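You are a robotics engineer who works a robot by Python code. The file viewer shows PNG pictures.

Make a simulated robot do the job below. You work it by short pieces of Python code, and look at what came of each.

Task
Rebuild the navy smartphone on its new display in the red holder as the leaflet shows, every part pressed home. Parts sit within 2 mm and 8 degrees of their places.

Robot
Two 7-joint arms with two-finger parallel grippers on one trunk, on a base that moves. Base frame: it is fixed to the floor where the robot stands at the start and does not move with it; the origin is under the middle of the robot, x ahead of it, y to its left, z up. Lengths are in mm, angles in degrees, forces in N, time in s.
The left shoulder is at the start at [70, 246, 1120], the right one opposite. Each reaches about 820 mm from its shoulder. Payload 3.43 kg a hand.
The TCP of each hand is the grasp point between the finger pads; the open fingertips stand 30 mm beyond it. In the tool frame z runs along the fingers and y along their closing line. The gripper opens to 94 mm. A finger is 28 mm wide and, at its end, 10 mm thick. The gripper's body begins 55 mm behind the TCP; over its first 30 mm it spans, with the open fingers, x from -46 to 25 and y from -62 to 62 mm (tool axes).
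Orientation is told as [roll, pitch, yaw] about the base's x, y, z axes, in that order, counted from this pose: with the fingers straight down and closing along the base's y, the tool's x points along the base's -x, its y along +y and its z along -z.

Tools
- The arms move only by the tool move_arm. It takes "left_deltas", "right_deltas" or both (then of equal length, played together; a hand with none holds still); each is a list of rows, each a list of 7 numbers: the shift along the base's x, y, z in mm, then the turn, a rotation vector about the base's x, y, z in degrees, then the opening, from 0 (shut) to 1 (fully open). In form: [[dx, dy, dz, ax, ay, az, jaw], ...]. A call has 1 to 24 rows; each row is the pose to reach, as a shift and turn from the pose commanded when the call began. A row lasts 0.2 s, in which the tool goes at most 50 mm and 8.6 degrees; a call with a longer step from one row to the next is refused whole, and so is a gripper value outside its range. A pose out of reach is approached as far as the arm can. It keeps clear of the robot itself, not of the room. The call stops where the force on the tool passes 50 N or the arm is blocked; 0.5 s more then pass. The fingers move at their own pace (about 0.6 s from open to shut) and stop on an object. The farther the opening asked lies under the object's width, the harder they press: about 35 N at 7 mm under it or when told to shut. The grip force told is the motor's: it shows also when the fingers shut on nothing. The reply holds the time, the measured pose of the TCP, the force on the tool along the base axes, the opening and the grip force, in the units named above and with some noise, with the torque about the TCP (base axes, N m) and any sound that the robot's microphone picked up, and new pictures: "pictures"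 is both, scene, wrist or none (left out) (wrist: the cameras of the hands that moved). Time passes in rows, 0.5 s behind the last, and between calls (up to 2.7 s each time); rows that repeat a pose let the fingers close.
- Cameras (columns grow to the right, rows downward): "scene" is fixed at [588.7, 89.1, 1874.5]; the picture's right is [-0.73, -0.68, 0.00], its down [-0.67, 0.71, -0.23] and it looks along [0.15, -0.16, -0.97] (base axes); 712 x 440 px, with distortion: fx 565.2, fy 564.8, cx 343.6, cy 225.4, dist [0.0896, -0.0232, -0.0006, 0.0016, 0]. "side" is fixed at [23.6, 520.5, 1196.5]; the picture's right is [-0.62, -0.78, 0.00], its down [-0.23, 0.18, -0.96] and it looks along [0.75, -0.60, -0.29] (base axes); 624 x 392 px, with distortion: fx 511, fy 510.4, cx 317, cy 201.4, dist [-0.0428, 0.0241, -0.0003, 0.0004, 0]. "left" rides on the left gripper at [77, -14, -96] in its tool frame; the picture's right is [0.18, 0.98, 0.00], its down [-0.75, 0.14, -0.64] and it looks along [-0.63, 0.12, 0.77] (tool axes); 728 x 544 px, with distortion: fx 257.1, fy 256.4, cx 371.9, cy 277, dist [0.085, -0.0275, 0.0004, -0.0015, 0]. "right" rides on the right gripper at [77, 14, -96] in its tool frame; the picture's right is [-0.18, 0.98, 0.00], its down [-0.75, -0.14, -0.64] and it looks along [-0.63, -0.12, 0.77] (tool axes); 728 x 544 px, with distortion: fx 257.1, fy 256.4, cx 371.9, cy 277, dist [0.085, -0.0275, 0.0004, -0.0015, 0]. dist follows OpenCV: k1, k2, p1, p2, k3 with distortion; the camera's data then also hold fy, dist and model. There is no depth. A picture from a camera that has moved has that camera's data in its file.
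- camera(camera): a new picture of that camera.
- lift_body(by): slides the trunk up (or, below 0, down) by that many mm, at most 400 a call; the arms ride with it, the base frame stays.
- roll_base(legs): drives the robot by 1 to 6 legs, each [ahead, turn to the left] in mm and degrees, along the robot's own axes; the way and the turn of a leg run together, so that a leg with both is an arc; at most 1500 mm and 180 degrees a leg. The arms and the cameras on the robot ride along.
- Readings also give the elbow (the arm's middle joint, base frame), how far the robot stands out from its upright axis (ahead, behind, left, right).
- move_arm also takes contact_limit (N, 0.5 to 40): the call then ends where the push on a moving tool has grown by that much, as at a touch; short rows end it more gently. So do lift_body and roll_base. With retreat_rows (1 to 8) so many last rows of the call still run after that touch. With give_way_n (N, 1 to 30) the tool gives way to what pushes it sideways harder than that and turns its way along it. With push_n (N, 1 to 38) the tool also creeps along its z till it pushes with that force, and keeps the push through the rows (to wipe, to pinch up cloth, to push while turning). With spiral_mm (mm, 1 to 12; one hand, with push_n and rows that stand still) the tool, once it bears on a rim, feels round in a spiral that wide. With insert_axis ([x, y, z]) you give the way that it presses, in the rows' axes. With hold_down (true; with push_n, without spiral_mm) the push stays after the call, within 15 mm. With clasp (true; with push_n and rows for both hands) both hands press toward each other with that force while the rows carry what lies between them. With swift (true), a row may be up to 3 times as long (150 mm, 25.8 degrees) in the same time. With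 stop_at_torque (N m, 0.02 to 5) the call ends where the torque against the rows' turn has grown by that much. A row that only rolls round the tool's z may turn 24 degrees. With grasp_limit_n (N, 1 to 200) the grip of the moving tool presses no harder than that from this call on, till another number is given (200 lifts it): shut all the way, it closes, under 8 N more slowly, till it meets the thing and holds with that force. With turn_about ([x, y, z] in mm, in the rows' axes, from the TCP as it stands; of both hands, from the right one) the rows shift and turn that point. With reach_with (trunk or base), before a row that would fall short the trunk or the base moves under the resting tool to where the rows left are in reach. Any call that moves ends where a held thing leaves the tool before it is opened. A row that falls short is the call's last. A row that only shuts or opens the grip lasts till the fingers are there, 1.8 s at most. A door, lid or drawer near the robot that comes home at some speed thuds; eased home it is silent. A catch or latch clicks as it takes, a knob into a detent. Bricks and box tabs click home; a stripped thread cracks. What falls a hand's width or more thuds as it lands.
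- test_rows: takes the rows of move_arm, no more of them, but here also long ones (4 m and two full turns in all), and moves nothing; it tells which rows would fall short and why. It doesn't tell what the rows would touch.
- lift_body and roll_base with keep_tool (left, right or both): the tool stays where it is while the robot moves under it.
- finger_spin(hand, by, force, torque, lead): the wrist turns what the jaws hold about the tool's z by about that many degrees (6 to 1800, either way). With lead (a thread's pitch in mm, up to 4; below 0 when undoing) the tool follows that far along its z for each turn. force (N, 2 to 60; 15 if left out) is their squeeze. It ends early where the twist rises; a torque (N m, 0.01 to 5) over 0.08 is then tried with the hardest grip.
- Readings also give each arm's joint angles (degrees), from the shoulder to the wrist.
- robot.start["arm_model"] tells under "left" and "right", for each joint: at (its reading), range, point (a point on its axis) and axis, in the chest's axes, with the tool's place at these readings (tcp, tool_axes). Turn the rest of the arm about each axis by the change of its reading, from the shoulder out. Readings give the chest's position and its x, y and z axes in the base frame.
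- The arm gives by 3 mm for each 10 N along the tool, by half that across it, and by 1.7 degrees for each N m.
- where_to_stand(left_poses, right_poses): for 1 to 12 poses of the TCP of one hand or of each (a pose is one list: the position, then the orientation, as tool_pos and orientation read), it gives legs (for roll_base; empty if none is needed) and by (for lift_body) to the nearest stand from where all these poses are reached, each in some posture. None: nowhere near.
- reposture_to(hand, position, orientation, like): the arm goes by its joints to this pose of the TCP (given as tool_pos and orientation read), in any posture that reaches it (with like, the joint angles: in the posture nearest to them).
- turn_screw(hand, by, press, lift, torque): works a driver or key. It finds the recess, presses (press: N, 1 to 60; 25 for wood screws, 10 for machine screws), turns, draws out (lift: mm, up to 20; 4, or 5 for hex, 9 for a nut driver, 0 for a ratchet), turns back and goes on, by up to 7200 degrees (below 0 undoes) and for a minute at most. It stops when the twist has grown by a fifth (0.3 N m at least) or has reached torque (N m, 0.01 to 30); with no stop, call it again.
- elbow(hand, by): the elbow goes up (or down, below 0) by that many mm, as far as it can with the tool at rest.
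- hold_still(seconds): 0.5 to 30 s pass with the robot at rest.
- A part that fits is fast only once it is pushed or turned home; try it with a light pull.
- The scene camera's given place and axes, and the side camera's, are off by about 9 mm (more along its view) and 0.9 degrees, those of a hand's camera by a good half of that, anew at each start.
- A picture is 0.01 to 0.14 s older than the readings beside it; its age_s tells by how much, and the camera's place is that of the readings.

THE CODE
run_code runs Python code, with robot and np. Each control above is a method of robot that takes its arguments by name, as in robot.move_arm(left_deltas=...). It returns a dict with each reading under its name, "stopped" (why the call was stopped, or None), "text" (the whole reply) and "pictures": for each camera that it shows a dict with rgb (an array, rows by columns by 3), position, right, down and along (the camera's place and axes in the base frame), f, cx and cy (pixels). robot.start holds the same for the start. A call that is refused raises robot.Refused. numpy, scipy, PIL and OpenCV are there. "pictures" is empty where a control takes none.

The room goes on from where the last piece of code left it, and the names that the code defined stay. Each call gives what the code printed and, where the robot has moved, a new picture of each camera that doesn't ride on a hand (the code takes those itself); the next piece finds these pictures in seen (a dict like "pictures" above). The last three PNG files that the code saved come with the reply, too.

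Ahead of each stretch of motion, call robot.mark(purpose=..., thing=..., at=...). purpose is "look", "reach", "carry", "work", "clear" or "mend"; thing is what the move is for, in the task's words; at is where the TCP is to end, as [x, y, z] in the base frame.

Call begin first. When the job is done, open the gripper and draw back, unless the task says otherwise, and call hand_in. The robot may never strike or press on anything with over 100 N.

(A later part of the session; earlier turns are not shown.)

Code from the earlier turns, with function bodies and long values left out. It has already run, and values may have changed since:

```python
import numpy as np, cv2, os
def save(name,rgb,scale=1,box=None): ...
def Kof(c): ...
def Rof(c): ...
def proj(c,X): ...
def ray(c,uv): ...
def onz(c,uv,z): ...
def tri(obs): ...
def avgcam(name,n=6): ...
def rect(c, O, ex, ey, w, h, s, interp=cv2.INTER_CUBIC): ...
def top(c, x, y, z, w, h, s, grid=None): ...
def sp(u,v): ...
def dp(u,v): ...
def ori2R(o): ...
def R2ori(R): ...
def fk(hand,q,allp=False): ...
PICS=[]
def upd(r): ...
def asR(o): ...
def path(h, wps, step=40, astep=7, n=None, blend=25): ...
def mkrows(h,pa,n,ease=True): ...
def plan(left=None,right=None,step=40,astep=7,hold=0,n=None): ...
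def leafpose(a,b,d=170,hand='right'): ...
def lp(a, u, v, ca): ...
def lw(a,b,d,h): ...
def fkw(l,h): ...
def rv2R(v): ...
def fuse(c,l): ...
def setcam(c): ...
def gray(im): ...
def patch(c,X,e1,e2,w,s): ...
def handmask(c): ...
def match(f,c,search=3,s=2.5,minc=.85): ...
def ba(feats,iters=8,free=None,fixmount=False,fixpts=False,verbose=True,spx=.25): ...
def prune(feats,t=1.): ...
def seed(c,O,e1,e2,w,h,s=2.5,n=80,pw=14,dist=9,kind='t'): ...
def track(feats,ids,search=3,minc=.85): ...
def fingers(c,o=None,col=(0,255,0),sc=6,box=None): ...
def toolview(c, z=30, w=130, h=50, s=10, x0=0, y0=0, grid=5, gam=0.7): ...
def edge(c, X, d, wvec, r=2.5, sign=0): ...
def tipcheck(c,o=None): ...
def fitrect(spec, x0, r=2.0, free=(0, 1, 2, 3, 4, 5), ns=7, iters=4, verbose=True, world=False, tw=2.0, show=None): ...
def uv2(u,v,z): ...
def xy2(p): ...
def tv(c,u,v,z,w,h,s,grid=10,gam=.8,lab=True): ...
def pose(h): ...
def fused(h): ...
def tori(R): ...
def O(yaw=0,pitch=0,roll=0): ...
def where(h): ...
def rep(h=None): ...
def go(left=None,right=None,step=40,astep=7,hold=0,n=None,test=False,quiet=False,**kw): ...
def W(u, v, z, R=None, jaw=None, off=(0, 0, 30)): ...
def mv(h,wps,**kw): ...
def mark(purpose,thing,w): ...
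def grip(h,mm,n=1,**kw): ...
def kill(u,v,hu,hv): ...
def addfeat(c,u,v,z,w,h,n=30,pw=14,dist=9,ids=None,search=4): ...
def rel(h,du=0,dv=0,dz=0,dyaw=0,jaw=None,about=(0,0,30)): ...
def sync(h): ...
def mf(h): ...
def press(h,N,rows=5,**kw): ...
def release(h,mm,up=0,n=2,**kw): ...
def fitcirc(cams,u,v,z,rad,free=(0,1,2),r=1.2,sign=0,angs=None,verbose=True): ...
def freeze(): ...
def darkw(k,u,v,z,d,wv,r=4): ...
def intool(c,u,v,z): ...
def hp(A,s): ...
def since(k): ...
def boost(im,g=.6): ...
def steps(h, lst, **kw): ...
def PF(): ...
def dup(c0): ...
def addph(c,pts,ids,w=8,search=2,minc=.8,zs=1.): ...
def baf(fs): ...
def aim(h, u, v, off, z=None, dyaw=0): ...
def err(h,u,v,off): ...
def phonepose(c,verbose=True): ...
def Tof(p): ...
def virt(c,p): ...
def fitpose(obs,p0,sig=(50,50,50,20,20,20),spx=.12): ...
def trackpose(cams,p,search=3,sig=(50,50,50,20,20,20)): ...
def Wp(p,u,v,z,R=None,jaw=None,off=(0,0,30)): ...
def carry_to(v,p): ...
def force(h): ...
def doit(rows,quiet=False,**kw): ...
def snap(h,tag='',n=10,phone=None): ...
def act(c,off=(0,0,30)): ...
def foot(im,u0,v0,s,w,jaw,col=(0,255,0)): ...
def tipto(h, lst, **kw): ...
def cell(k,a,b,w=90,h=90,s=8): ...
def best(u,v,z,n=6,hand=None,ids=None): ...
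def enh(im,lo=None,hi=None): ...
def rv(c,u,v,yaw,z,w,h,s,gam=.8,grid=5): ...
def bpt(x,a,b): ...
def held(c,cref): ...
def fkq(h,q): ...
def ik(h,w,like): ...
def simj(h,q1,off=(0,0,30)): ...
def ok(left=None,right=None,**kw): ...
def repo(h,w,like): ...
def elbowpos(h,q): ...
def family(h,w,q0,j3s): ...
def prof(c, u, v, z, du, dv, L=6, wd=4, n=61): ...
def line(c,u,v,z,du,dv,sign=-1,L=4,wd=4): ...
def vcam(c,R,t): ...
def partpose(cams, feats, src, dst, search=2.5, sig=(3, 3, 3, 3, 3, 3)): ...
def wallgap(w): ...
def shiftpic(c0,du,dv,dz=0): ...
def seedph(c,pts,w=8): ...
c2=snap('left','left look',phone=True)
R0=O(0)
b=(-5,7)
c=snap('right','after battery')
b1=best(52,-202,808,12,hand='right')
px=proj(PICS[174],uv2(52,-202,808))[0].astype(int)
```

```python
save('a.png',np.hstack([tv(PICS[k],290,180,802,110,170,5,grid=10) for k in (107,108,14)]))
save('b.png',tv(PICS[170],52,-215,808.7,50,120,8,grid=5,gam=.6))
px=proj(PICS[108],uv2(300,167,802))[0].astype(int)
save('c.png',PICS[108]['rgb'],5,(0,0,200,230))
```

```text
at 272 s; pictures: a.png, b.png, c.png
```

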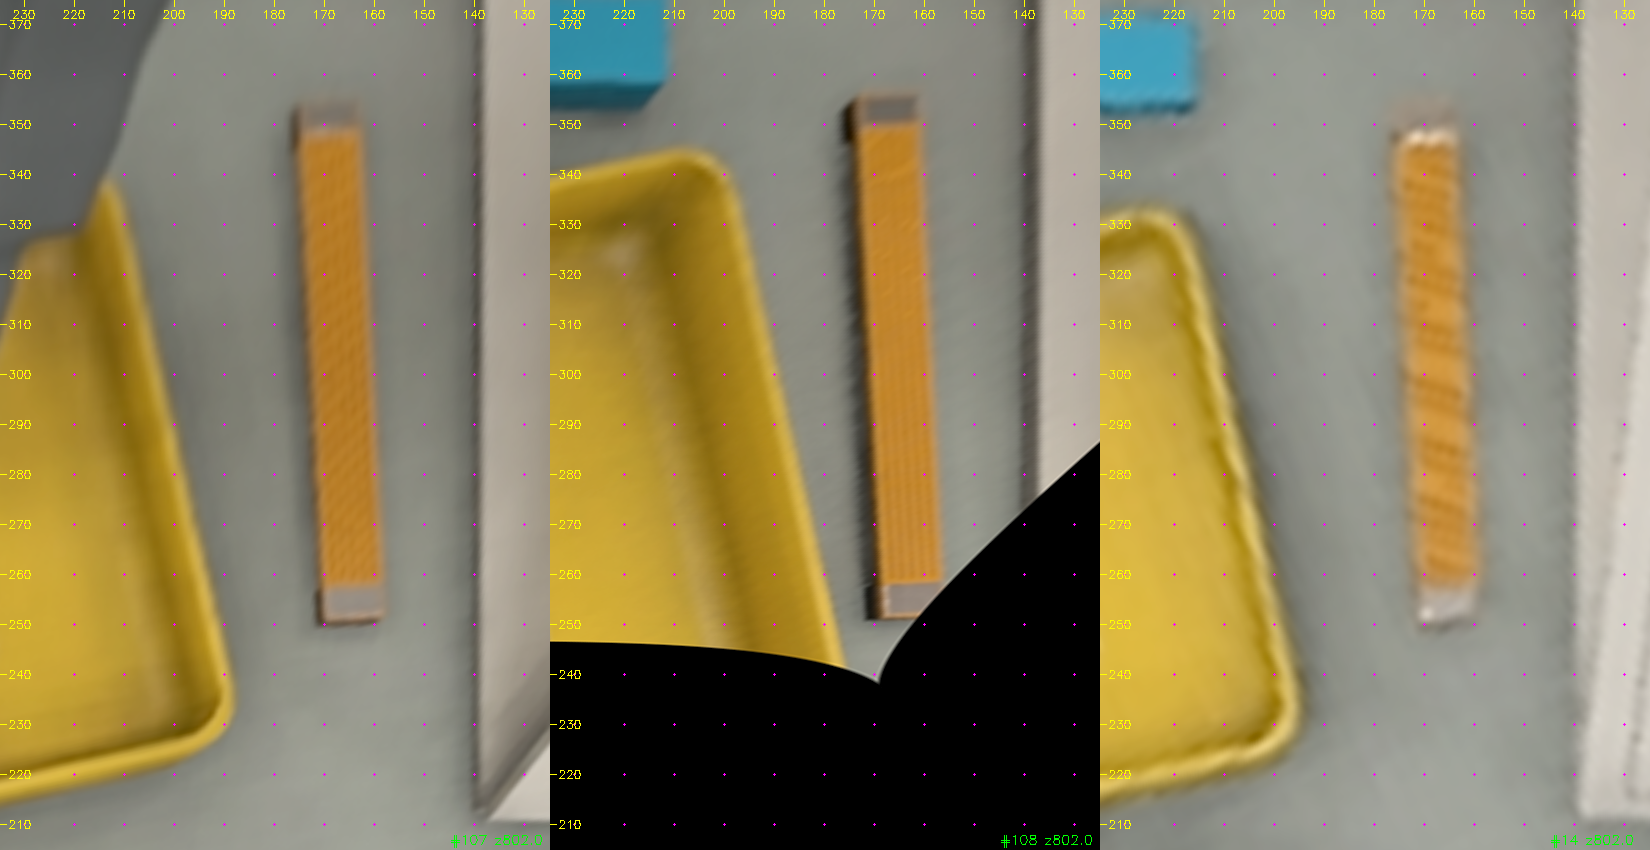

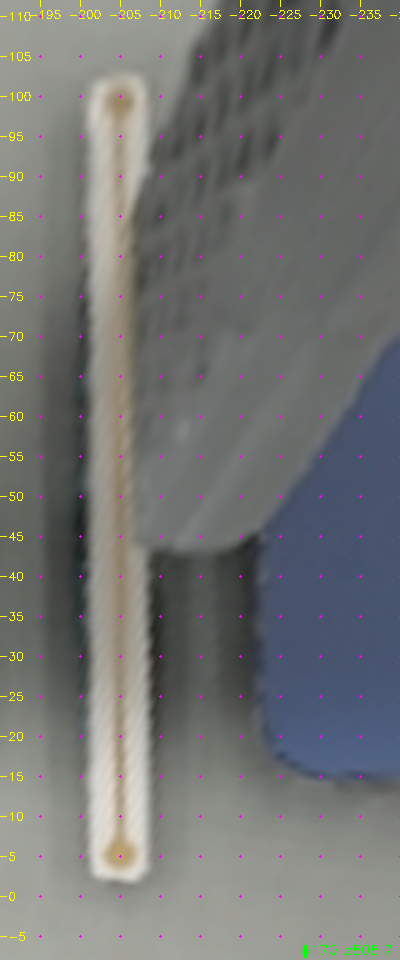

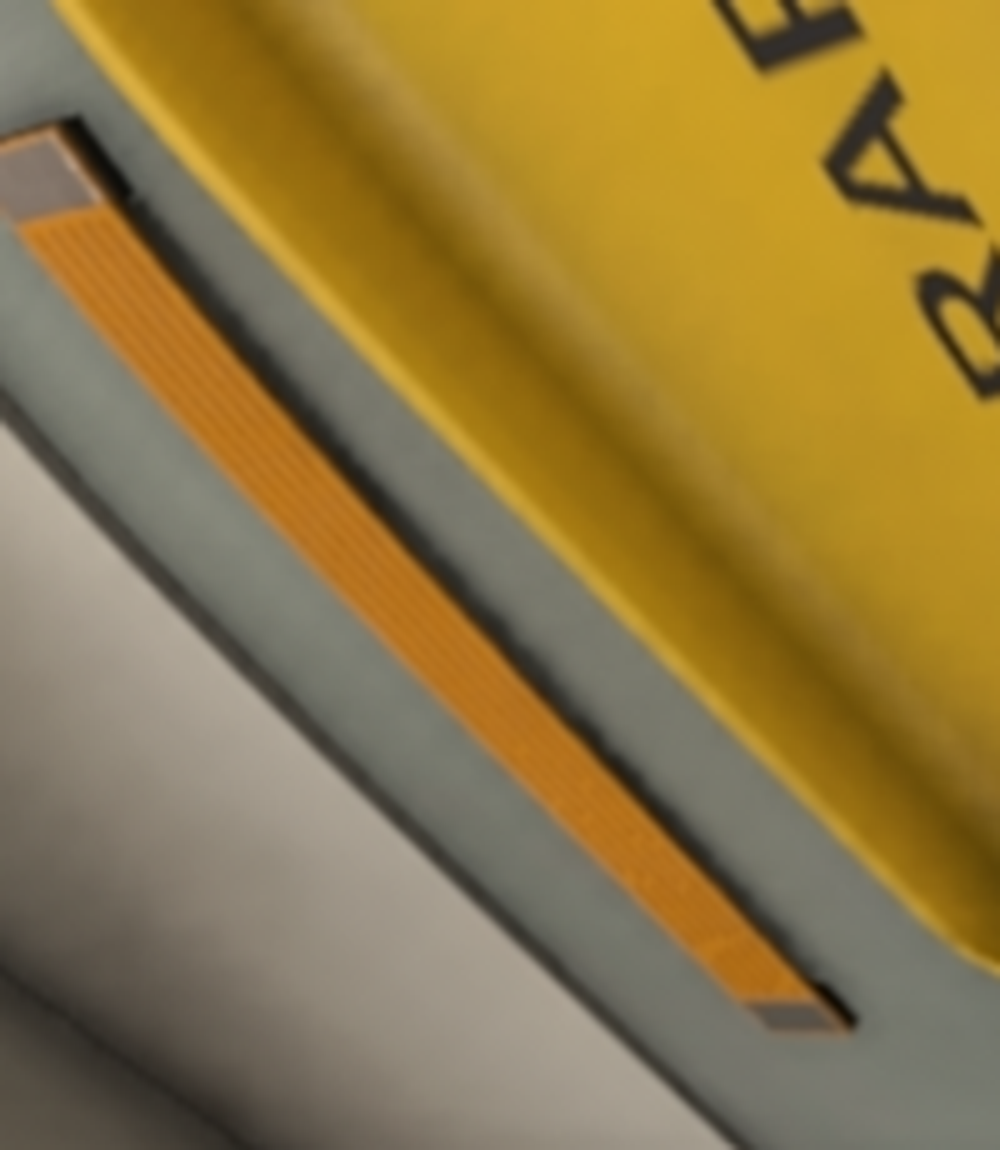

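```python
def bodypts(w):
    P,R=w[0],w[1]; pts=[[x,y,z] for x in(-46,-10,25) for y in(-62,0,62) for z in(-55,-85)]
    pts+=[[r_*np.cos(a),r_*np.sin(a),z] for r_,z in((36,-110),(36,-150),(48,-180),(48,-220)) for a in np.radians(np.arange(0,360,30))]
    return P+np.array(pts)@R.T
def leafgap(w,h='left'):
    q=xy2(np.r_[bodypts(w),w[0]+np.array([[77+a,(-14 if h=='left' else 14)+b,-96+c] for a in(-18,18) for b in(-18,18) for c in(-25,12)])@w[1].T])
    dn=(207+(q[:,2]-803)*np.tan(np.radians(30))-q[:,0])*np.cos(np.radians(30)); dv=q[:,1]-140
    return round(float(np.maximum(dn,dv).min()),1),round(float(q[:,2].min()),1)
RF=O(2,0,-35); ef=(0,10,30)
wl=[W(130,175,868,O(1,0,-22),8,off=ef),W(240,168,836,RF,0,off=ef),W(267,165.3,814,RF,0,off=ef)]
print([leafgap(w) for w in wl+[W(267,165.3,803,RF,0,off=ef),W(160,163,803,RF,0,off=ef)]])
wr=[W(20,-80,865,R0,14),W(50,-195,850,R0,13),W(52.3,-205.1,824,R0,13)]
print(ok(left=wl+[W(267,165.3,803,RF,0,off=ef),W(160,163,803,RF,0,off=ef)]))
if ok(left=wl,right=wr):
    mark('reach','coax strip',W(52.3,-205.1,806.5,R0))
    r=go(left=wl,right=wr)
    c=snap('right','over coax'); c2=snap('left','over flex')
    save('a.png',tv(c,52,-208,808.7,44,120,9,grid=5,gam=.7))
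    save('b.png',tv(c2,290,170,804.5,80,150,7,grid=10,gam=.7))
    save('c.png',c2['rgb'],1.5)
```

```text
[(101.0, 927.3), (19.4, 875.8), (15.4, 853.8), (15.4, 842.8), (56.0, 842.8)]
True
left tip [267.21 157.42 819.28] ori [-34.97  -0.02   1.98] | read tip [267.11 157.89 818.63] F [-0.2 -0.9  0.3] T [ 0.03  0.01 -0.01] open 0.0 grip 24.6 q [91, 46, 52, 87, -46, -27, 46] elb [124, 511, 1202]
  t 274.2 stopped: None chest z 1218.1 ["left joints allow a turn about the tool's z of: [230.0, -200.0]", "right joints allow a turn about the tool's z of: [210.0, -210.0]"]
right tip [  51.98 -205.42  824.13] ori [-0.    0.01  0.03] | read tip [  51.28 -206.08  824.41] F [-0.2 -0.6 -0.2] T [ 0.01 -0.03  0.  ] open 13.3 grip 0.0 q [108, 28, 31, 87, -49, -51, 26] elb [-189, -231, 1279]
  t 274.2 stopped: None chest z 1218.1 ["left joints allow a turn about the tool's z of: [230.0, -200.0]", "right joints allow a turn about the tool's z of: [210.0, -210.0]"]
pic 185 right over coax table feat 12 med 0.07 d [-0.85  0.3   0.08] [ 0.05 -0.01 -0.01] vs est [-1.49 -0.07  0.29]
   tip [  50.45 -205.47  824.42] ori [0.04 0.07 0.21]
   cmd tip [  50.66 -205.47  824.39] ori [0.01 0.03 0.08] g 0.88
pic 186 left over flex table feat 35 med 0.15 d [-0.77 -0.66  0.74] [-0.03 -0.03 -0.01] vs est [-1.07 -0.27  0.21]
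   tip [266.17 157.22 819.44] ori [-34.8   -0.21   1.83]
   cmd tip [266.25 157.19 819.45] ori [-34.92  -0.08   1.93] g 0.91
at 274 s; pictures: scene, side, a.png, b.png, c.png
```

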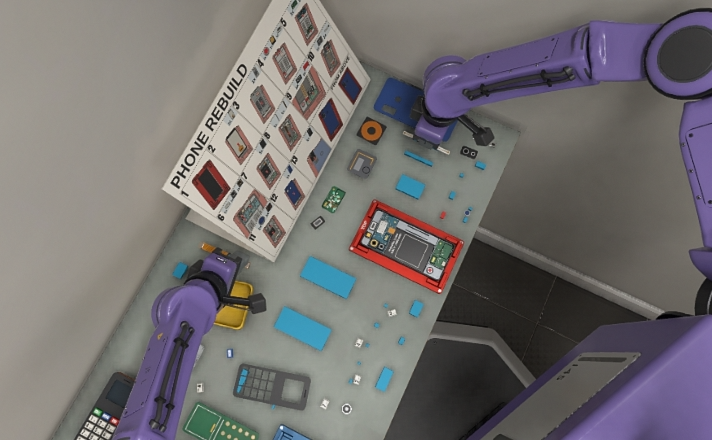

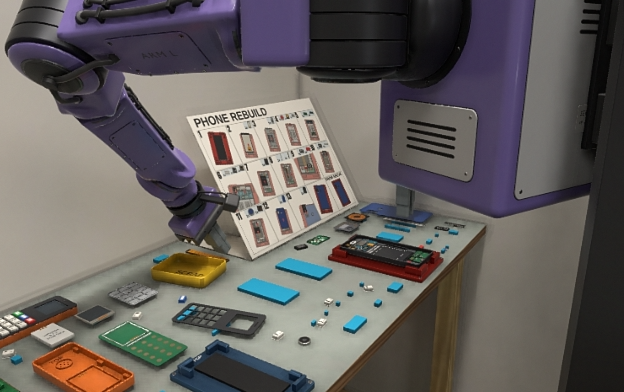

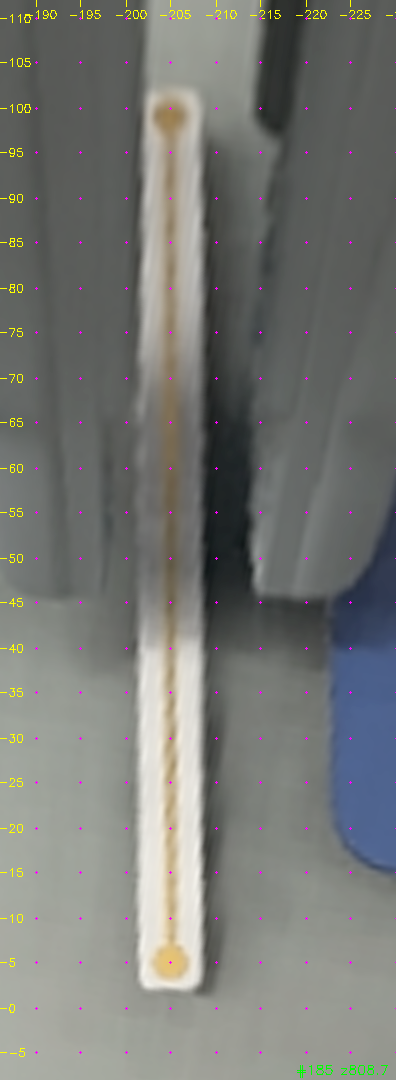

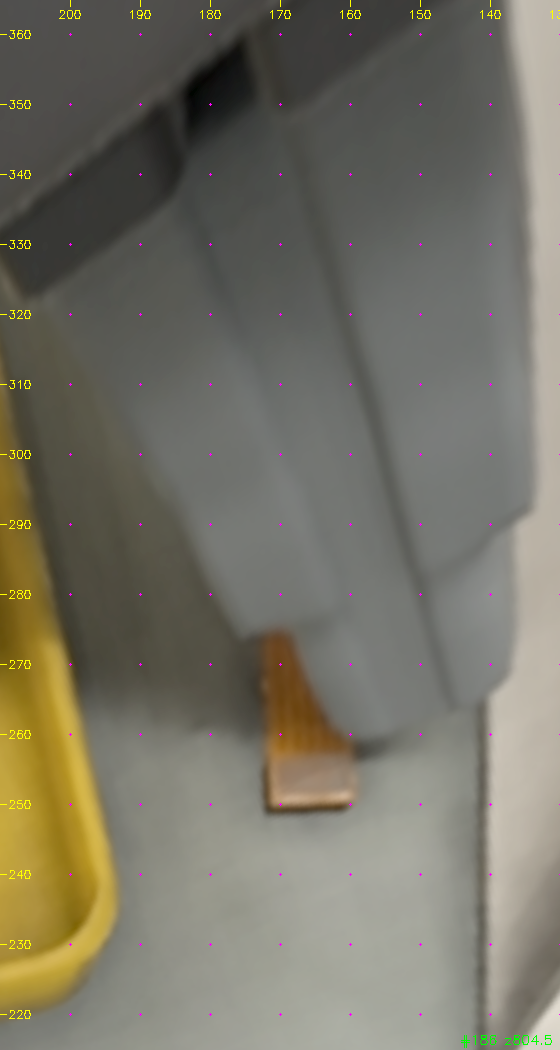

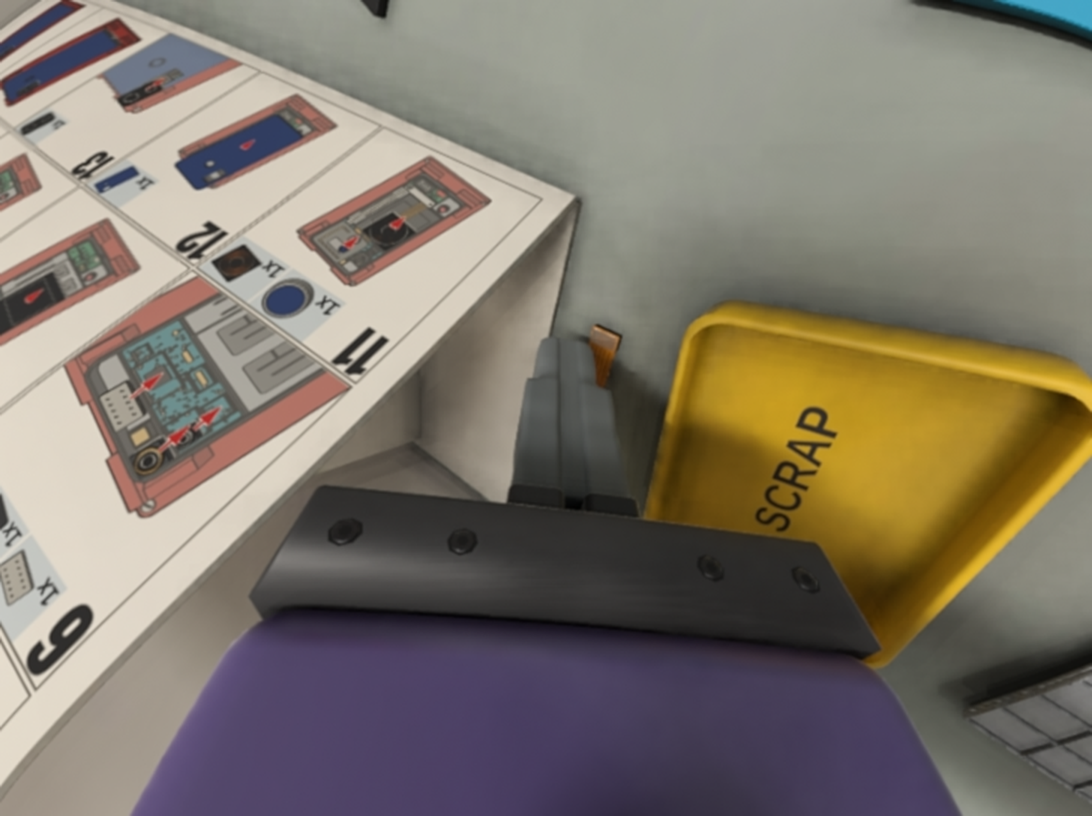

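```python
d1=fitcirc([170,171,174,185],5.2,-205.1,808.7,2,free=(0,1,2,3),r=.6,sign=1,angs=list(range(45,316,15)))
d2=fitcirc([170,174,185],99.3,-205,808.7,2,free=(0,1,2,3),r=.6,sign=1,angs=list(range(-135,136,15)))
r=mv('right',[W(52.2,-205,812,R0,11),W(52.2,-205,806.6,R0,11)],n=5,contact_limit=3)
c=snap('right','around coax'); print(act(c))
if not r['stopped']:
    e=act(c)[2]-806.6
    r=steps('right',[(0,0,-e*.4,0)]*4,grasp_limit_n=5)
    c=snap('right','coax gripped'); print(act(c)); cX=c
    e1=fitcirc([c],*d1[[0,1,3]],2,free=(0,1,2),r=.6,sign=1,angs=list(range(45,316,15)))
save('a.png',tv(c,52,-208,808.7,44,120,9,grid=5,gam=.7))
```

```text
circle u 5.10 v -204.95 D 3.86 z 809.02 rms 0.07 n 76
circle u 98.63 v -204.88 D 3.56 z 809.21 rms 0.10 n 57
right tip [  52.38 -204.96  806.6 ] ori [0.   0.01 0.04] | read tip [  54.18 -204.59  806.55] F [ 1.4 -0.2  0.6] T [-0.05 -0.    0.01] open 11.3 grip 0.2 q [105, 27, 32, 84, -50, -50, 26] elb [-184, -229, 1260]
  t 275.6 stopped: None chest z 1217.9 ["right joints allow a turn about the tool's z of: [210.0, -210.0]"]
pic 187 right around coax table feat 9 med 0.11 d [-0.77 -0.04  0.2 ] [ 0.01 -0.03 -0.08] vs est [1.12 0.26 0.01]
   tip [  53.46 -204.69  806.6 ] ori [0.02 0.08 0.2 ]
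   cmd tip [  52.91 -204.83  806.6 ] ori [0.01 0.03 0.09] g 0.48
[  53.46 -204.69  806.6 ]
right tip [  52.91 -204.83  806.57] ori [0.01 0.04 0.11] | read tip [  53.03 -204.74  806.  ] F [ 0.1 -0.3  0.2] T [ 0.01  0.02 -0.01] open 6.1 grip 12.1 q [105, 27, 32, 84, -50, -50, 26] elb [-182, -228, 1262]
  t 276.9 stopped: None chest z 1217.9 ["right joints allow a turn about the tool's z of: [210.0, -210.0]"]
pic 188 right coax gripped table feat 9 med 0.14 d [-0.4   0.03  0.62] [-0.07  0.06 -0.05] vs est [-0.11 -0.09  0.17]
   tip [  52.71 -204.95  806.74] ori [-0.06  0.21  0.2 ]
   cmd tip [  52.85 -204.87  806.62] ori [-0.01  0.09  0.14] g 0.33
[  52.71 -204.95  806.74]
circle u 4.98 v -205.03 D 4.02 z 809.02 rms 0.04 n 19
at 277 s; pictures: scene, side, a.png
```

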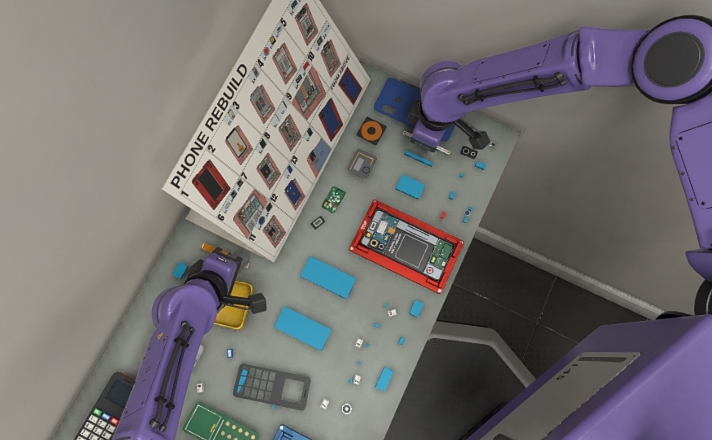

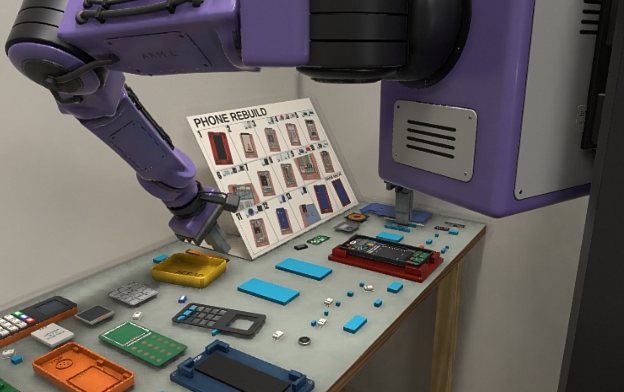

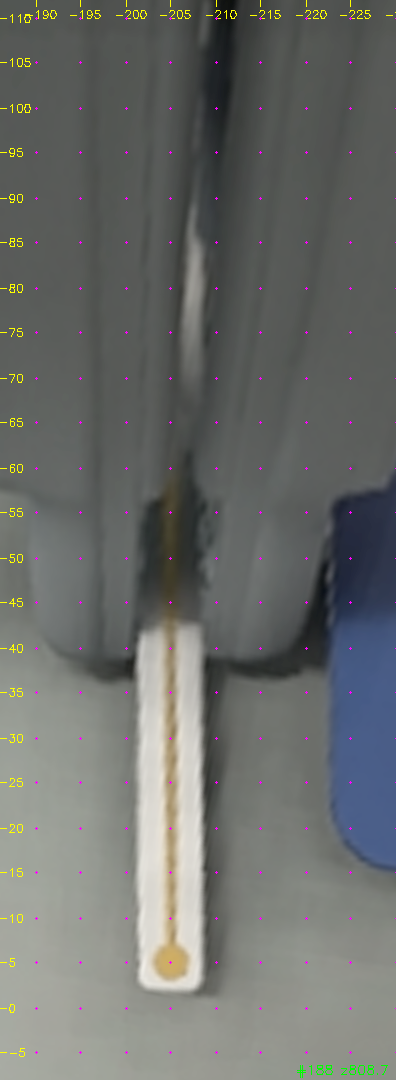

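```python
kill(52,-205,52,5)
offX=intool(cX,51.95,-205.0,809.0); print(offX)
RXp=O(0,.2,-8); TX=(-7.75,-28.85)
wl=[rel('right',dz=10),W(44,-185,842,O(0,.2,-1),off=offX),W(-2,-45,848,RXp,off=offX),W(*TX,834,RXp,off=offX)]
if ok(right=wl,step=34):
    mark('carry','coax strip',W(*TX,827,RXp,off=offX))
    r=go(right=wl,step=34)
    c=snap('right','coax over channel'); print(act(c,offX),tori(c['R']))
    h=held(c,cX); e1=fitcirc([h],*d1[[0,1,3]],2,free=(0,1,2),r=.6,sign=1,angs=list(range(45,316,15)))
    save('a.png',np.hstack([tv(h,30,-205,809,30,70,12,grid=5,gam=.7),tv(c,-35,-24,821,44,70,12,grid=5,gam=.7)]))
```

```text
[ 0.77 -0.05 27.74]
right tip [ -6.78 -28.94 831.43] ori [-7.99  0.21 -0.05] | read tip [ -6.29 -28.45 830.55] F [-0.3 -0.1  0.5] T [ 0.02 -0.03  0.06] open 6.1 grip 12.5 q [120, 0, 29, 111, -64, -40, 70] elb [-126, -112, 1340]
  t 279.1 stopped: None chest z 1218.3 ["right joints allow a turn about the tool's z of: [100.0, -250.0]"]
pic 189 right coax over channel PHONE feat 8 med 0.38 d [ 0.28 -0.57  0.48] [ 0.   -0.02 -0.16] vs est [ 0.77  0.05 -0.5 ]
   tip [ -6.09 -28.86 830.92] ori [-7.93  0.28 -0.56]
   cmd tip [ -6.15 -28.89 831.  ] ori [-7.97  0.23 -0.2 ] g 0.86
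[ -6.85 -28.59 833.17] [-7.93  0.28 -0.56]
circle u 4.99 v -205.09 D 4.15 z 809.02 rms 0.05 n 19
at 279 s; pictures: scene, side, a.png
```

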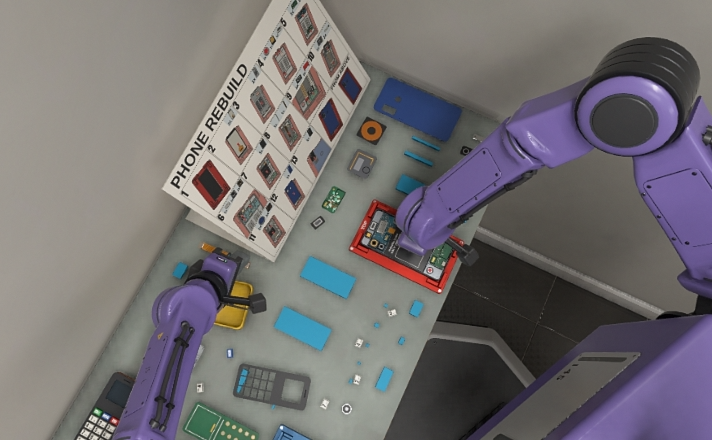

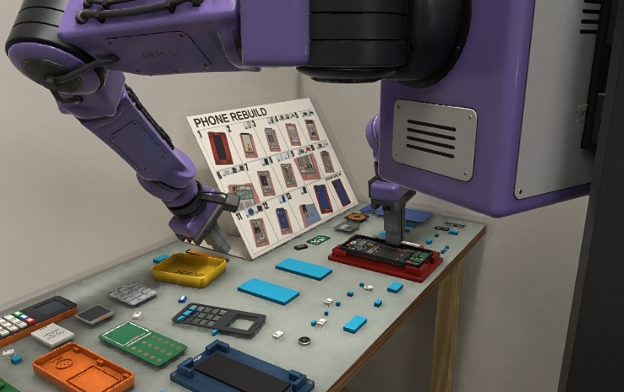

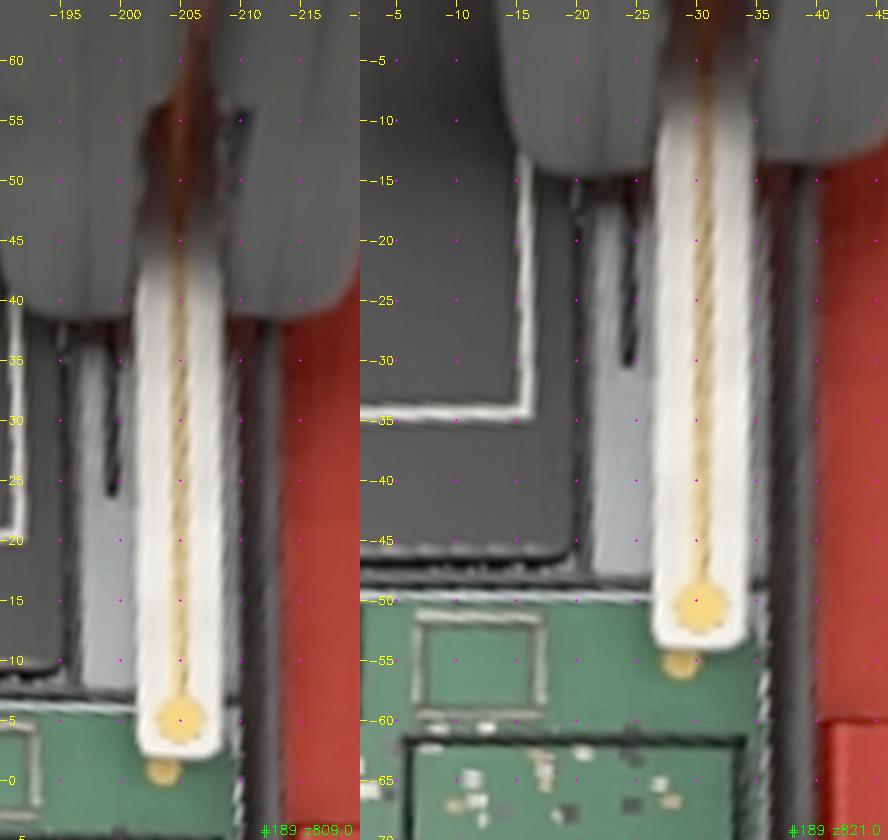

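```python
def phlines(c,z=820.2):
    print('#',c['id'],'crossrib',[line(c,-48.2,v,z,1,0,L=1.8)[0] for v in (30,20,5,-10,-23)],'vrib',[line(c,u,15,z,0,1,L=2.4)[1] for u in (-53,-65,-75)],'rail',line(c,-26,-24.5,z+.3,0,1,L=2.4)[1],line(c,-26,-33.2,z+.3,0,1,L=2.4)[1])
for k in (PICS[178],PICS[180],PICS[181],PICS[183],PICS[184],c): phlines(k)
for k in (PICS[184],c):
    print([line(k,u,-15.4,823.1,0,1,sign=1,L=4)[1] for u in (-30,-20,-10)],[line(k,u,31.8,823.1,0,1,sign=1,L=4)[1] for u in (-30,-20,-10,0,8)],[line(k,-35,v,823.1,1,0,sign=1,L=4)[0] for v in (28,8,-12)])
print([(xy2(f['X']).round(1).tolist(),round(f['err'][c['id']],2)) for f in PF() if c['id'] in f['obs']])
save('a.png',tv(c,-35,0,821,90,100,11,grid=5,gam=.7))
```

```text
# 178 crossrib [-48.43, -48.42, -48.3, -48.35, -48.26] vrib [15.13, 15.13, 15.04] rail -24.43 -33.11
# 180 crossrib [-48.39, -48.39, -48.43, -48.38, -48.3] vrib [15.02, 15.06, 15.09] rail -24.44 -33.16
# 181 crossrib [-48.44, -48.45, -48.5, -48.45, -48.39] vrib [15.15, 15.13, 15.22] rail -24.44 -33.15
# 183 crossrib [-48.55, -48.52, -48.47, -48.39, -48.36] vrib [15.15, 15.14, 15.12] rail -24.35 -33.06
# 184 crossrib [-48.59, -48.54, -48.51, -48.43, -48.23] vrib [15.21, 15.22, 15.14] rail -24.33 -33.07
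# 189 crossrib [-48.54, -48.53, -48.6, -48.61, -48.43] vrib [15.06, 15.21, 15.2] rail -24.49 -34.4
[-15.56, -15.42, -15.39] [31.63, 31.76, 31.78, 31.79, 31.96] [-35.53, -35.34, -35.04]
[-15.69, -15.6, -15.11] [31.45, 31.54, 31.6, 31.64, 31.67] [-35.48, -35.32, -35.22]
[([37.3, 17.0, 820.7], np.float64(0.43)), ([44.2, 17.0, 820.7], np.float64(0.25)), ([-78.0, 34.5, 825.0], np.float64(0.49)), ([-78.0, -34.5, 825.0], np.float64(0.69)), ([-78.5, 15.0, 823.0], np.float64(0.12)), ([-62.5, 25.8, 821.0], np.float64(0.33)), ([-57.7, 31.0, 821.0], np.float64(0.51)), ([-57.7, 20.5, 821.0], np.float64(0.27))]
at 279 s; pictures: a.png
```

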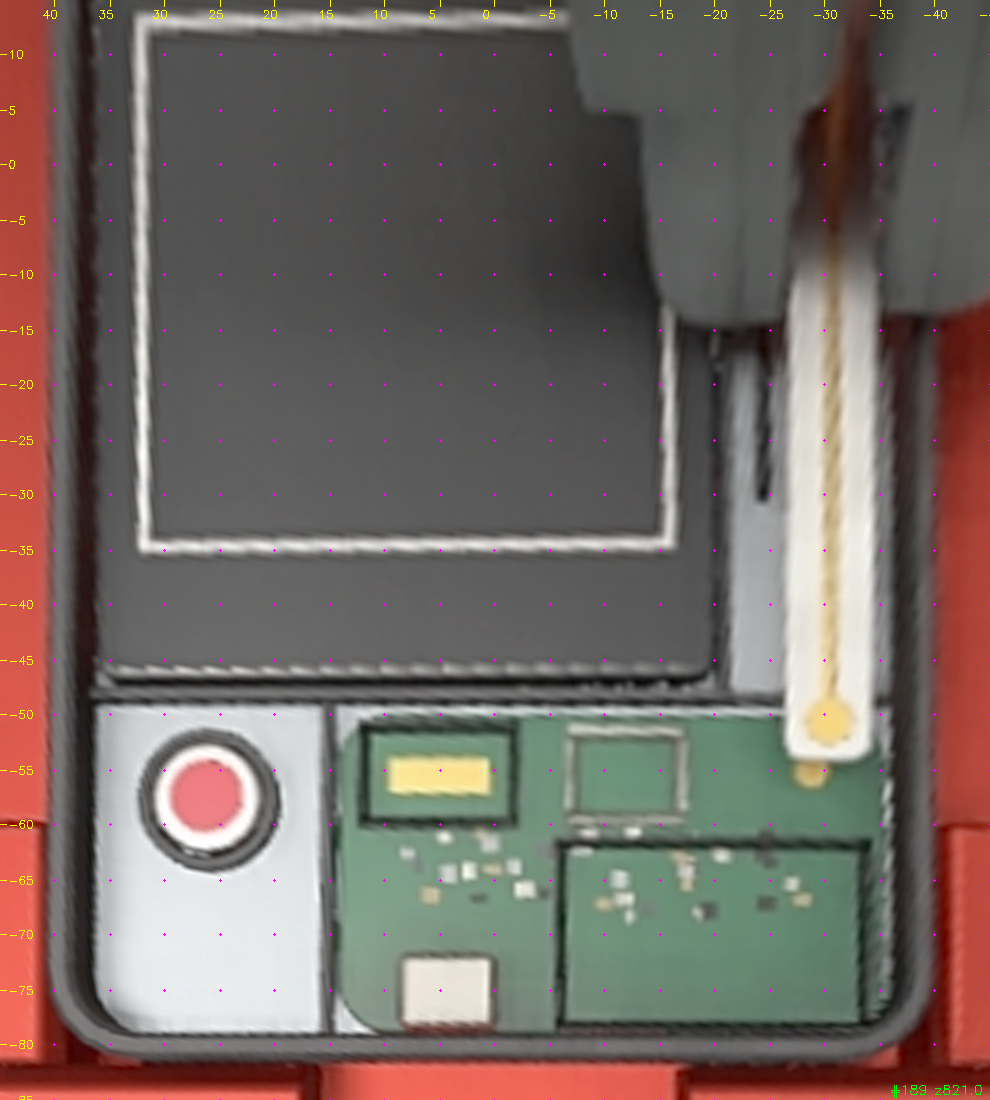

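```python
RXp=rv2R([0,0,.55])@pose('right')[1]; TX=(-7.85,-28.8)
r=mv('right',[W(*TX,829.5,RXp,off=offX),W(*TX,826.3,RXp,off=offX)],n=5,contact_limit=2)
c=snap('right','coax low'); print(act(c,offX),act(c),tori(c['R'])); phlines(c)
zz=act(c,offX)[2]; e1=fitcirc([c],-54.8,-28.8,zz,2,free=(0,1,2),r=.9,sign=1,angs=list(range(45,316,15)))
save('a.png',tv(c,-35,-24,zz,44,70,14,grid=5,gam=.7))
```

```text
right tip [ -7.05 -28.99 824.07] ori [-7.96  0.24  0.33] | read tip [ -6.67 -28.3  824.26] F [-0.4  0.7  0.6] T [-0.02  0.02  0.01] open 6.1 grip 11.8 q [119, -1, 28, 111, -65, -39, 70] elb [-125, -112, 1336]
  t 280.5 stopped: None chest z 1218.3 ["right joints allow a turn about the tool's z of: [100.0, -250.0]"]
pic 190 right coax low PHONE feat 6 med 0.11 d [ 0.59 -0.42 -0.14] [-0.01  0.    0.09] vs est [0.78 0.12 0.14]
   tip [ -6.31 -28.86 824.21] ori [-7.92  0.31  0.3 ]
   cmd tip [ -6.7  -28.93 824.14] ori [-7.95  0.26  0.32] g 0.47
[ -7.07 -28.6  826.46] [ -6.31 -28.86 824.21] [-7.92  0.31  0.3 ]
# 190 crossrib [-48.7, -48.72, -48.64, -48.59, -48.32] vrib [15.15, 15.03, 15.18] rail -24.31 -33.74
circle u -53.97 v -28.79 D 4.19 z 826.46 rms 0.08 n 19
at 280 s; pictures: scene, side, a.png
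```

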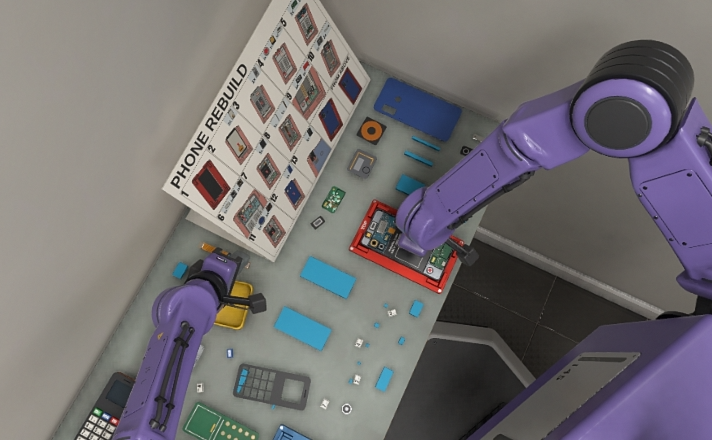

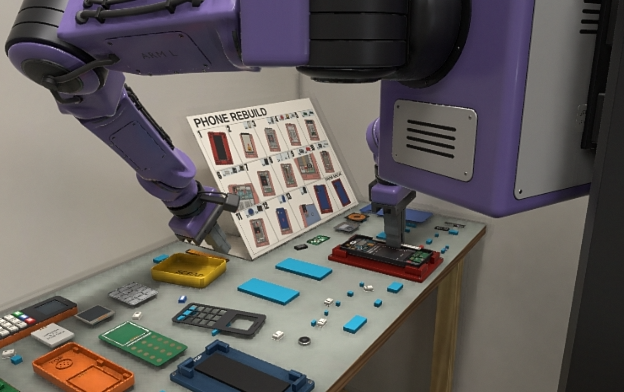

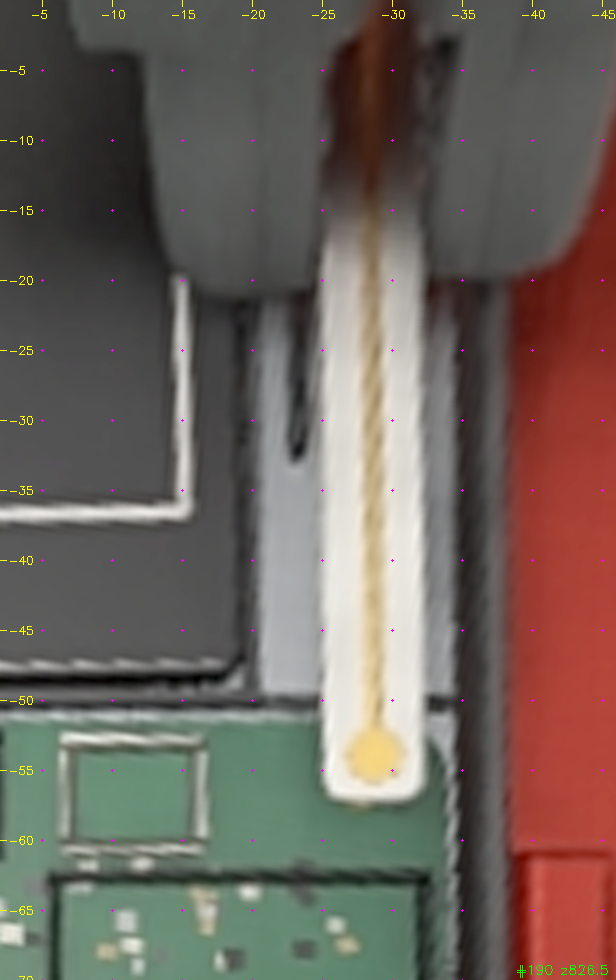

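```python
r=steps('right',[(-.65,0,.15,0),(-.65,0,.15,0)])
c=snap('right','coax centred'); a=act(c,offX); print(a,tori(c['R'])); phlines(c)
if abs(a[0]+7.8)<.6 and abs(a[1]+28.75)<.3:
    r=steps('right',[(0,0,0,9.5)]*3)
    c=snap('right','coax released'); print(act(c,offX)); phlines(c)
    e1=fitcirc([c],-54.8,-28.8,822.3,2,free=(0,1,2),r=.9,sign=1,angs=list(range(45,316,15)))
save('a.png',tv(c,-20,-24,822.3,44,100,10,grid=5,gam=.7))
```

```text
right tip [ -7.35 -28.93 824.25] ori [-7.95  0.26  0.32] | read tip [ -7.36 -28.76 824.31] F [ 1.1 -0.1  2. ] T [-0.02 -0.03  0.  ] open 6.1 grip 11.6 q [119, -1, 28, 111, -65, -39, 70] elb [-121, -113, 1338]
  t 280.9 stopped: None chest z 1218.3 ["right joints allow a turn about the tool's z of: [100.0, -250.0]"]
pic 191 right coax centred PHONE feat 6 med 0.07 d [ 0.84 -0.25 -0.19] [-0.01 -0.    0.03] vs est [ 0.67 -0.17 -0.04]
   tip [ -6.69 -29.09 824.21] ori [-7.95  0.27  0.26]
   cmd tip [ -7.32 -28.94 824.18] ori [-7.95  0.26  0.32] g 0.08
[ -7.46 -28.83 826.45] [-7.95  0.27  0.26]
# 191 crossrib [-48.66, -48.7, -48.63, -48.6, -48.32] vrib [15.16, 14.93, 15.24] rail -24.3 -34.0
right tip [ -7.34 -28.95 824.2 ] ori [-7.94  0.26  0.31] | read tip [ -7.9 -29.2 824.5] F [0.2 0.3 1.5] T [-0.05 -0.03 -0.02] open 8.4 grip 0.0 q [119, -1, 28, 111, -65, -39, 71] elb [-121, -113, 1338]
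  t 281.7 stopped: None chest z 1218.3 ["right joints allow a turn about the tool's z of: [100.0, -250.0]"]
pic 192 right coax released PHONE feat 5 med 0.11 d [-0.01 -0.18  0.14] [-0.01  0.01  0.07] vs est [-0.31 -0.29  0.11]
   tip [ -7.65 -29.25 824.31] ori [-7.96  0.26  0.31]
   cmd tip [ -7.44 -29.05 824.23] ori [-7.95  0.26  0.31] g 0.32
[ -8.42 -28.99 826.56]
# 192 crossrib [-48.67, -48.68, -48.65, -48.6, -48.3] vrib [15.17, 15.03, 15.18] rail -24.53 -33.08
circle u -54.09 v -28.79 D 4.06 z 822.30 rms 0.05 n 19
at 282 s; pictures: scene, side, a.png
```

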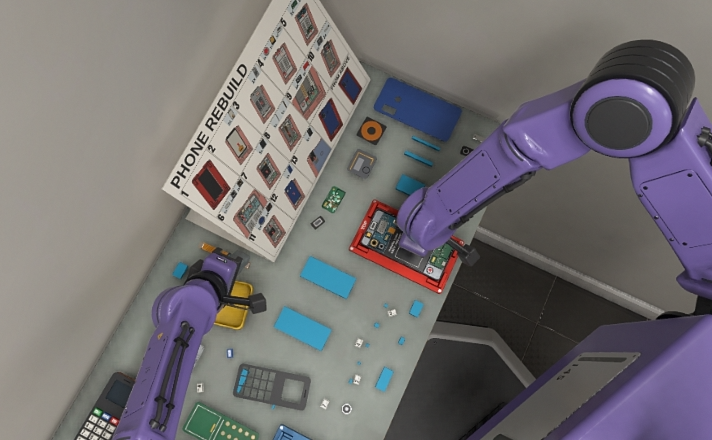

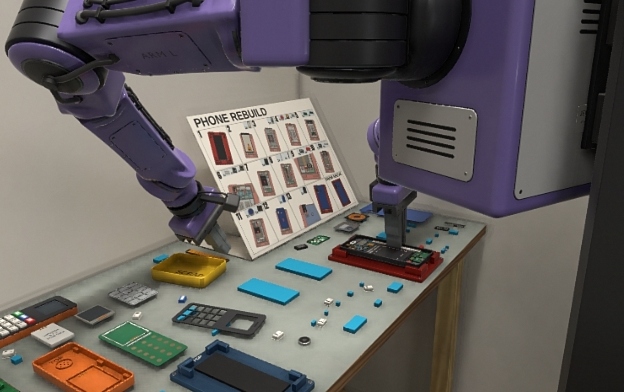

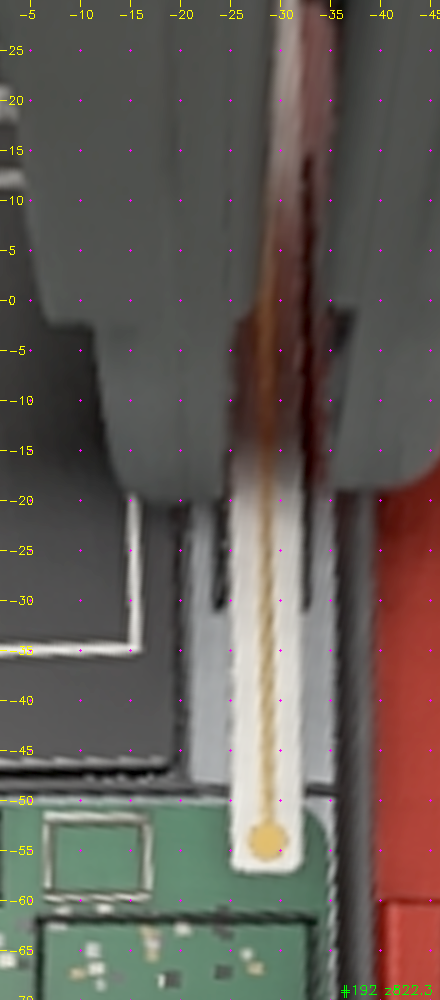

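```python
er=(0,-10,30); RP=O(0,0,13); b=(-7.8,-29.0)
mark('work','coax strip',W(*b,818,RP,off=er))
r=mv('right',[rel('right',dz=5,jaw=8),W(-7.5,-31,829.5,O(0,0,4),0,off=er),W(*b,824.5,RP,0,off=er)],n=5)
def edgeto(h,off,lst,**kw):
    p,R=pose(h); d=xy2(p+R@[0,0,30])-xy2(p+R@np.array(off,float)); return tipto(h,[(a+d[0],b+d[1],c+d[2],j) for a,b,c,j in lst],**kw)
r=edgeto('right',er,[(*b,821.8,0),(b[0]-.4,b[1],820.4,0),(b[0]-.5,b[1],818,0),(b[0]-.5,b[1],818,0),(b[0]-.5,b[1],818,0)]); print(mf('right'))
c=snap('right','coax pressed'); print(act(c,er)); phlines(c)
e1=fitcirc([c],-54.5,-28.8,821.5,2,free=(0,1,2),r=.9,sign=1,angs=list(range(45,316,15)))
save('a.png',tv(c,-20,-24,821.5,44,100,10,grid=5,gam=.7))
```

```text
right tip [ -7.79 -19.2  826.85] ori [12.97 -0.02 -0.03] | read tip [ -7.76 -18.63 827.83] F [-0.2 -0.4  0.6] T [ 0.01  0.01 -0.02] open 0.0 grip 27.1 q [111, 23, 35, 110, -59, -37, 46] elb [-174, -213, 1293]
  t 283.3 stopped: None chest z 1218.8 ["right joints allow a turn about the tool's z of: [220.0, -230.0]"]
right tip [ -8.27 -19.24 820.34] ori [12.97 -0.02 -0.03] | read tip [ -7.85 -19.43 822.69] F [0.1 0.1 3.9] T [-0.04  0.03 -0.02] open 0.0 grip 27.0 q [110, 23, 34, 110, -59, -36, 46] elb [-175, -211, 1291]
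  t 284.5 stopped: None chest z 1218.9 ["right joints allow a turn about the tool's z of: [220.0, -230.0]", 'heard: snap']
[ 0.61 -0.72  4.15]
pic 193 right coax pressed table feat 6 med 0.20 d [-0.52  0.32 -0.47] [ 0.02  0.01 -0.  ] vs est [-0.42  0.39  1.99]
   tip [ -8.57 -19.01 822.29] ori [12.65 -0.21 -0.18]
   cmd tip [ -8.44 -19.01 820.54] ori [12.97 -0.02 -0.03] g 0.40
[ -8.6  -28.77 820.1 ]
# 193 crossrib [-48.7, -49.09, -48.34, -49.1, -48.93] vrib [15.06, 14.95, 15.08] rail -24.35 -32.89
circle u -55.25 v -28.50 D 3.98 z 821.50 rms 0.04 n 19
at 285 s; pictures: scene, side, a.png
```

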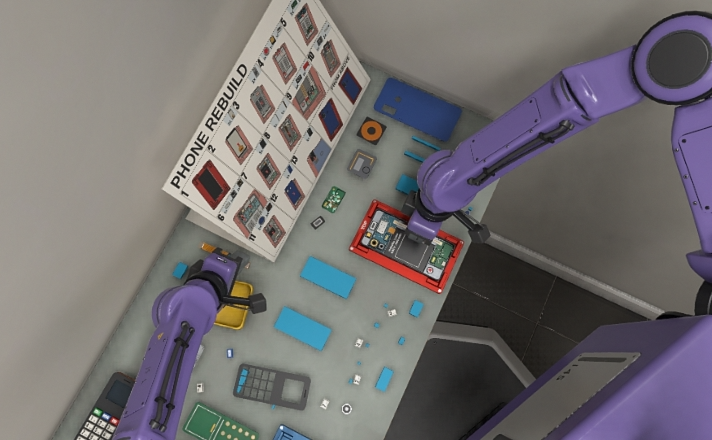

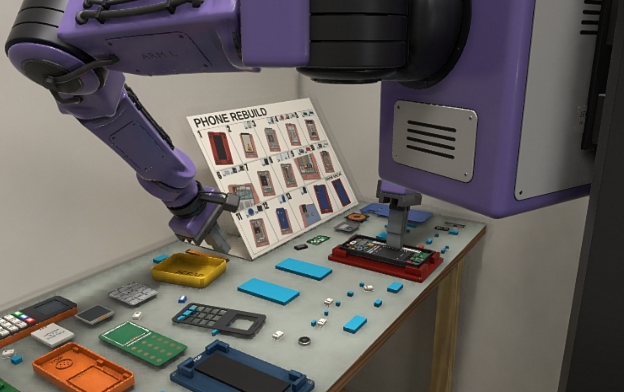

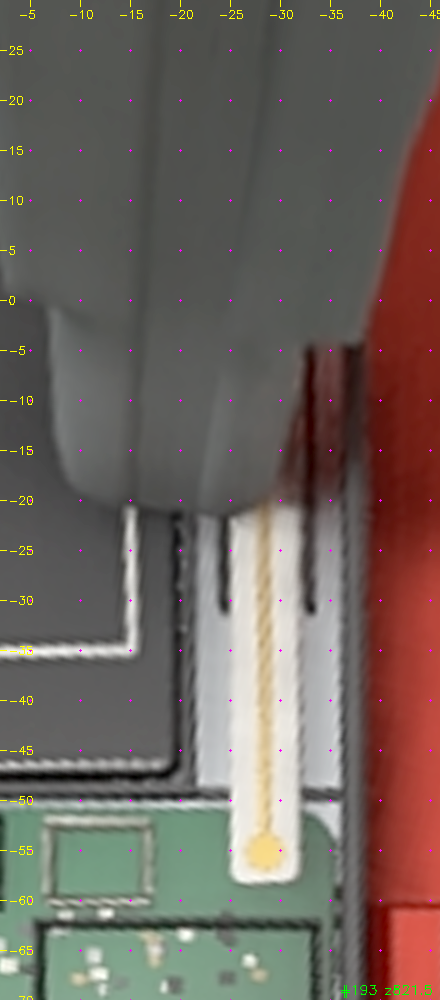

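```python
wr=[rel('right',dz=12),W(-8,-35,850,O(0,0,9),10),W(-15,-150,875,R0,24)]
mark('clear','coax strip',wr[-1])
if ok(right=wr): r=go(right=wr)
c2=snap('right','wait2')
RF=O(2.5,0,-35)
mark('reach','flex cable',W(267,166.2,803,RF,0,off=ef))
r=mv('left',[W(267,166.2,807,RF,0,off=ef),W(267,166.2,801.5,RF,0,off=ef)],n=6,contact_limit=2.5)
c=snap('left','on flex'); print(act(c,ef))
save('b.png',tv(c,280,170,804.5,70,90,10,grid=10,gam=.7))
save('c.png',c2['rgb'],1.8)
```

```text
right tip [ -14.93 -150.1   875.52] ori [ 0.01 -0.    0.01] | read tip [ -14.75 -150.3   876.73] F [-0.2  0.2  0.6] T [ 0.   -0.03  0.  ] open 23.6 grip 0.1 q [124, 31, 26, 112, -58, -48, 41] elb [-227, -236, 1340]
  t 286.6 stopped: None chest z 1221.0 ["right joints allow a turn about the tool's z of: [210.0, -220.0]"]
pic 194 right wait2 table feat 16 med 0.08 d [-0.46  0.13 -1.07] [-0.04  0.07 -0.06] vs est [-0.19  0.13 -0.15]
   tip [ -15.17 -149.94  875.38] ori [0.08 0.09 0.01]
   cmd tip [ -15.1  -149.99  875.41] ori [0.03 0.03 0.01] g 0.80
left tip [267.43 157.94 807.42] ori [-35.    0.    2.5] | read tip [268.35 157.58 810.12] F [2.1 0.8 2.5] T [-0.02 -0.03  0.  ] open 0.0 grip 24.6 q [88, 46, 53, 85, -45, -26, 44] elb [123, 509, 1195]
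  t 288.1 stopped: None chest z 1221.0 ["left joints allow a turn about the tool's z of: [230.0, -200.0]"]
pic 195 left on flex table feat 34 med 0.15 d [-0.31 -0.66 -0.96] [-0.01  0.03 -0.02] vs est [ 0.65 -1.23  1.54]
   tip [267.96 156.67 808.99] ori [-35.07   0.21   2.42]
   cmd tip [267.47 157.69 807.52] ori [-35.    0.    2.5] g 0.15
[267.6  164.85 803.24]
at 288 s; pictures: scene, side, b.png, c.png
```

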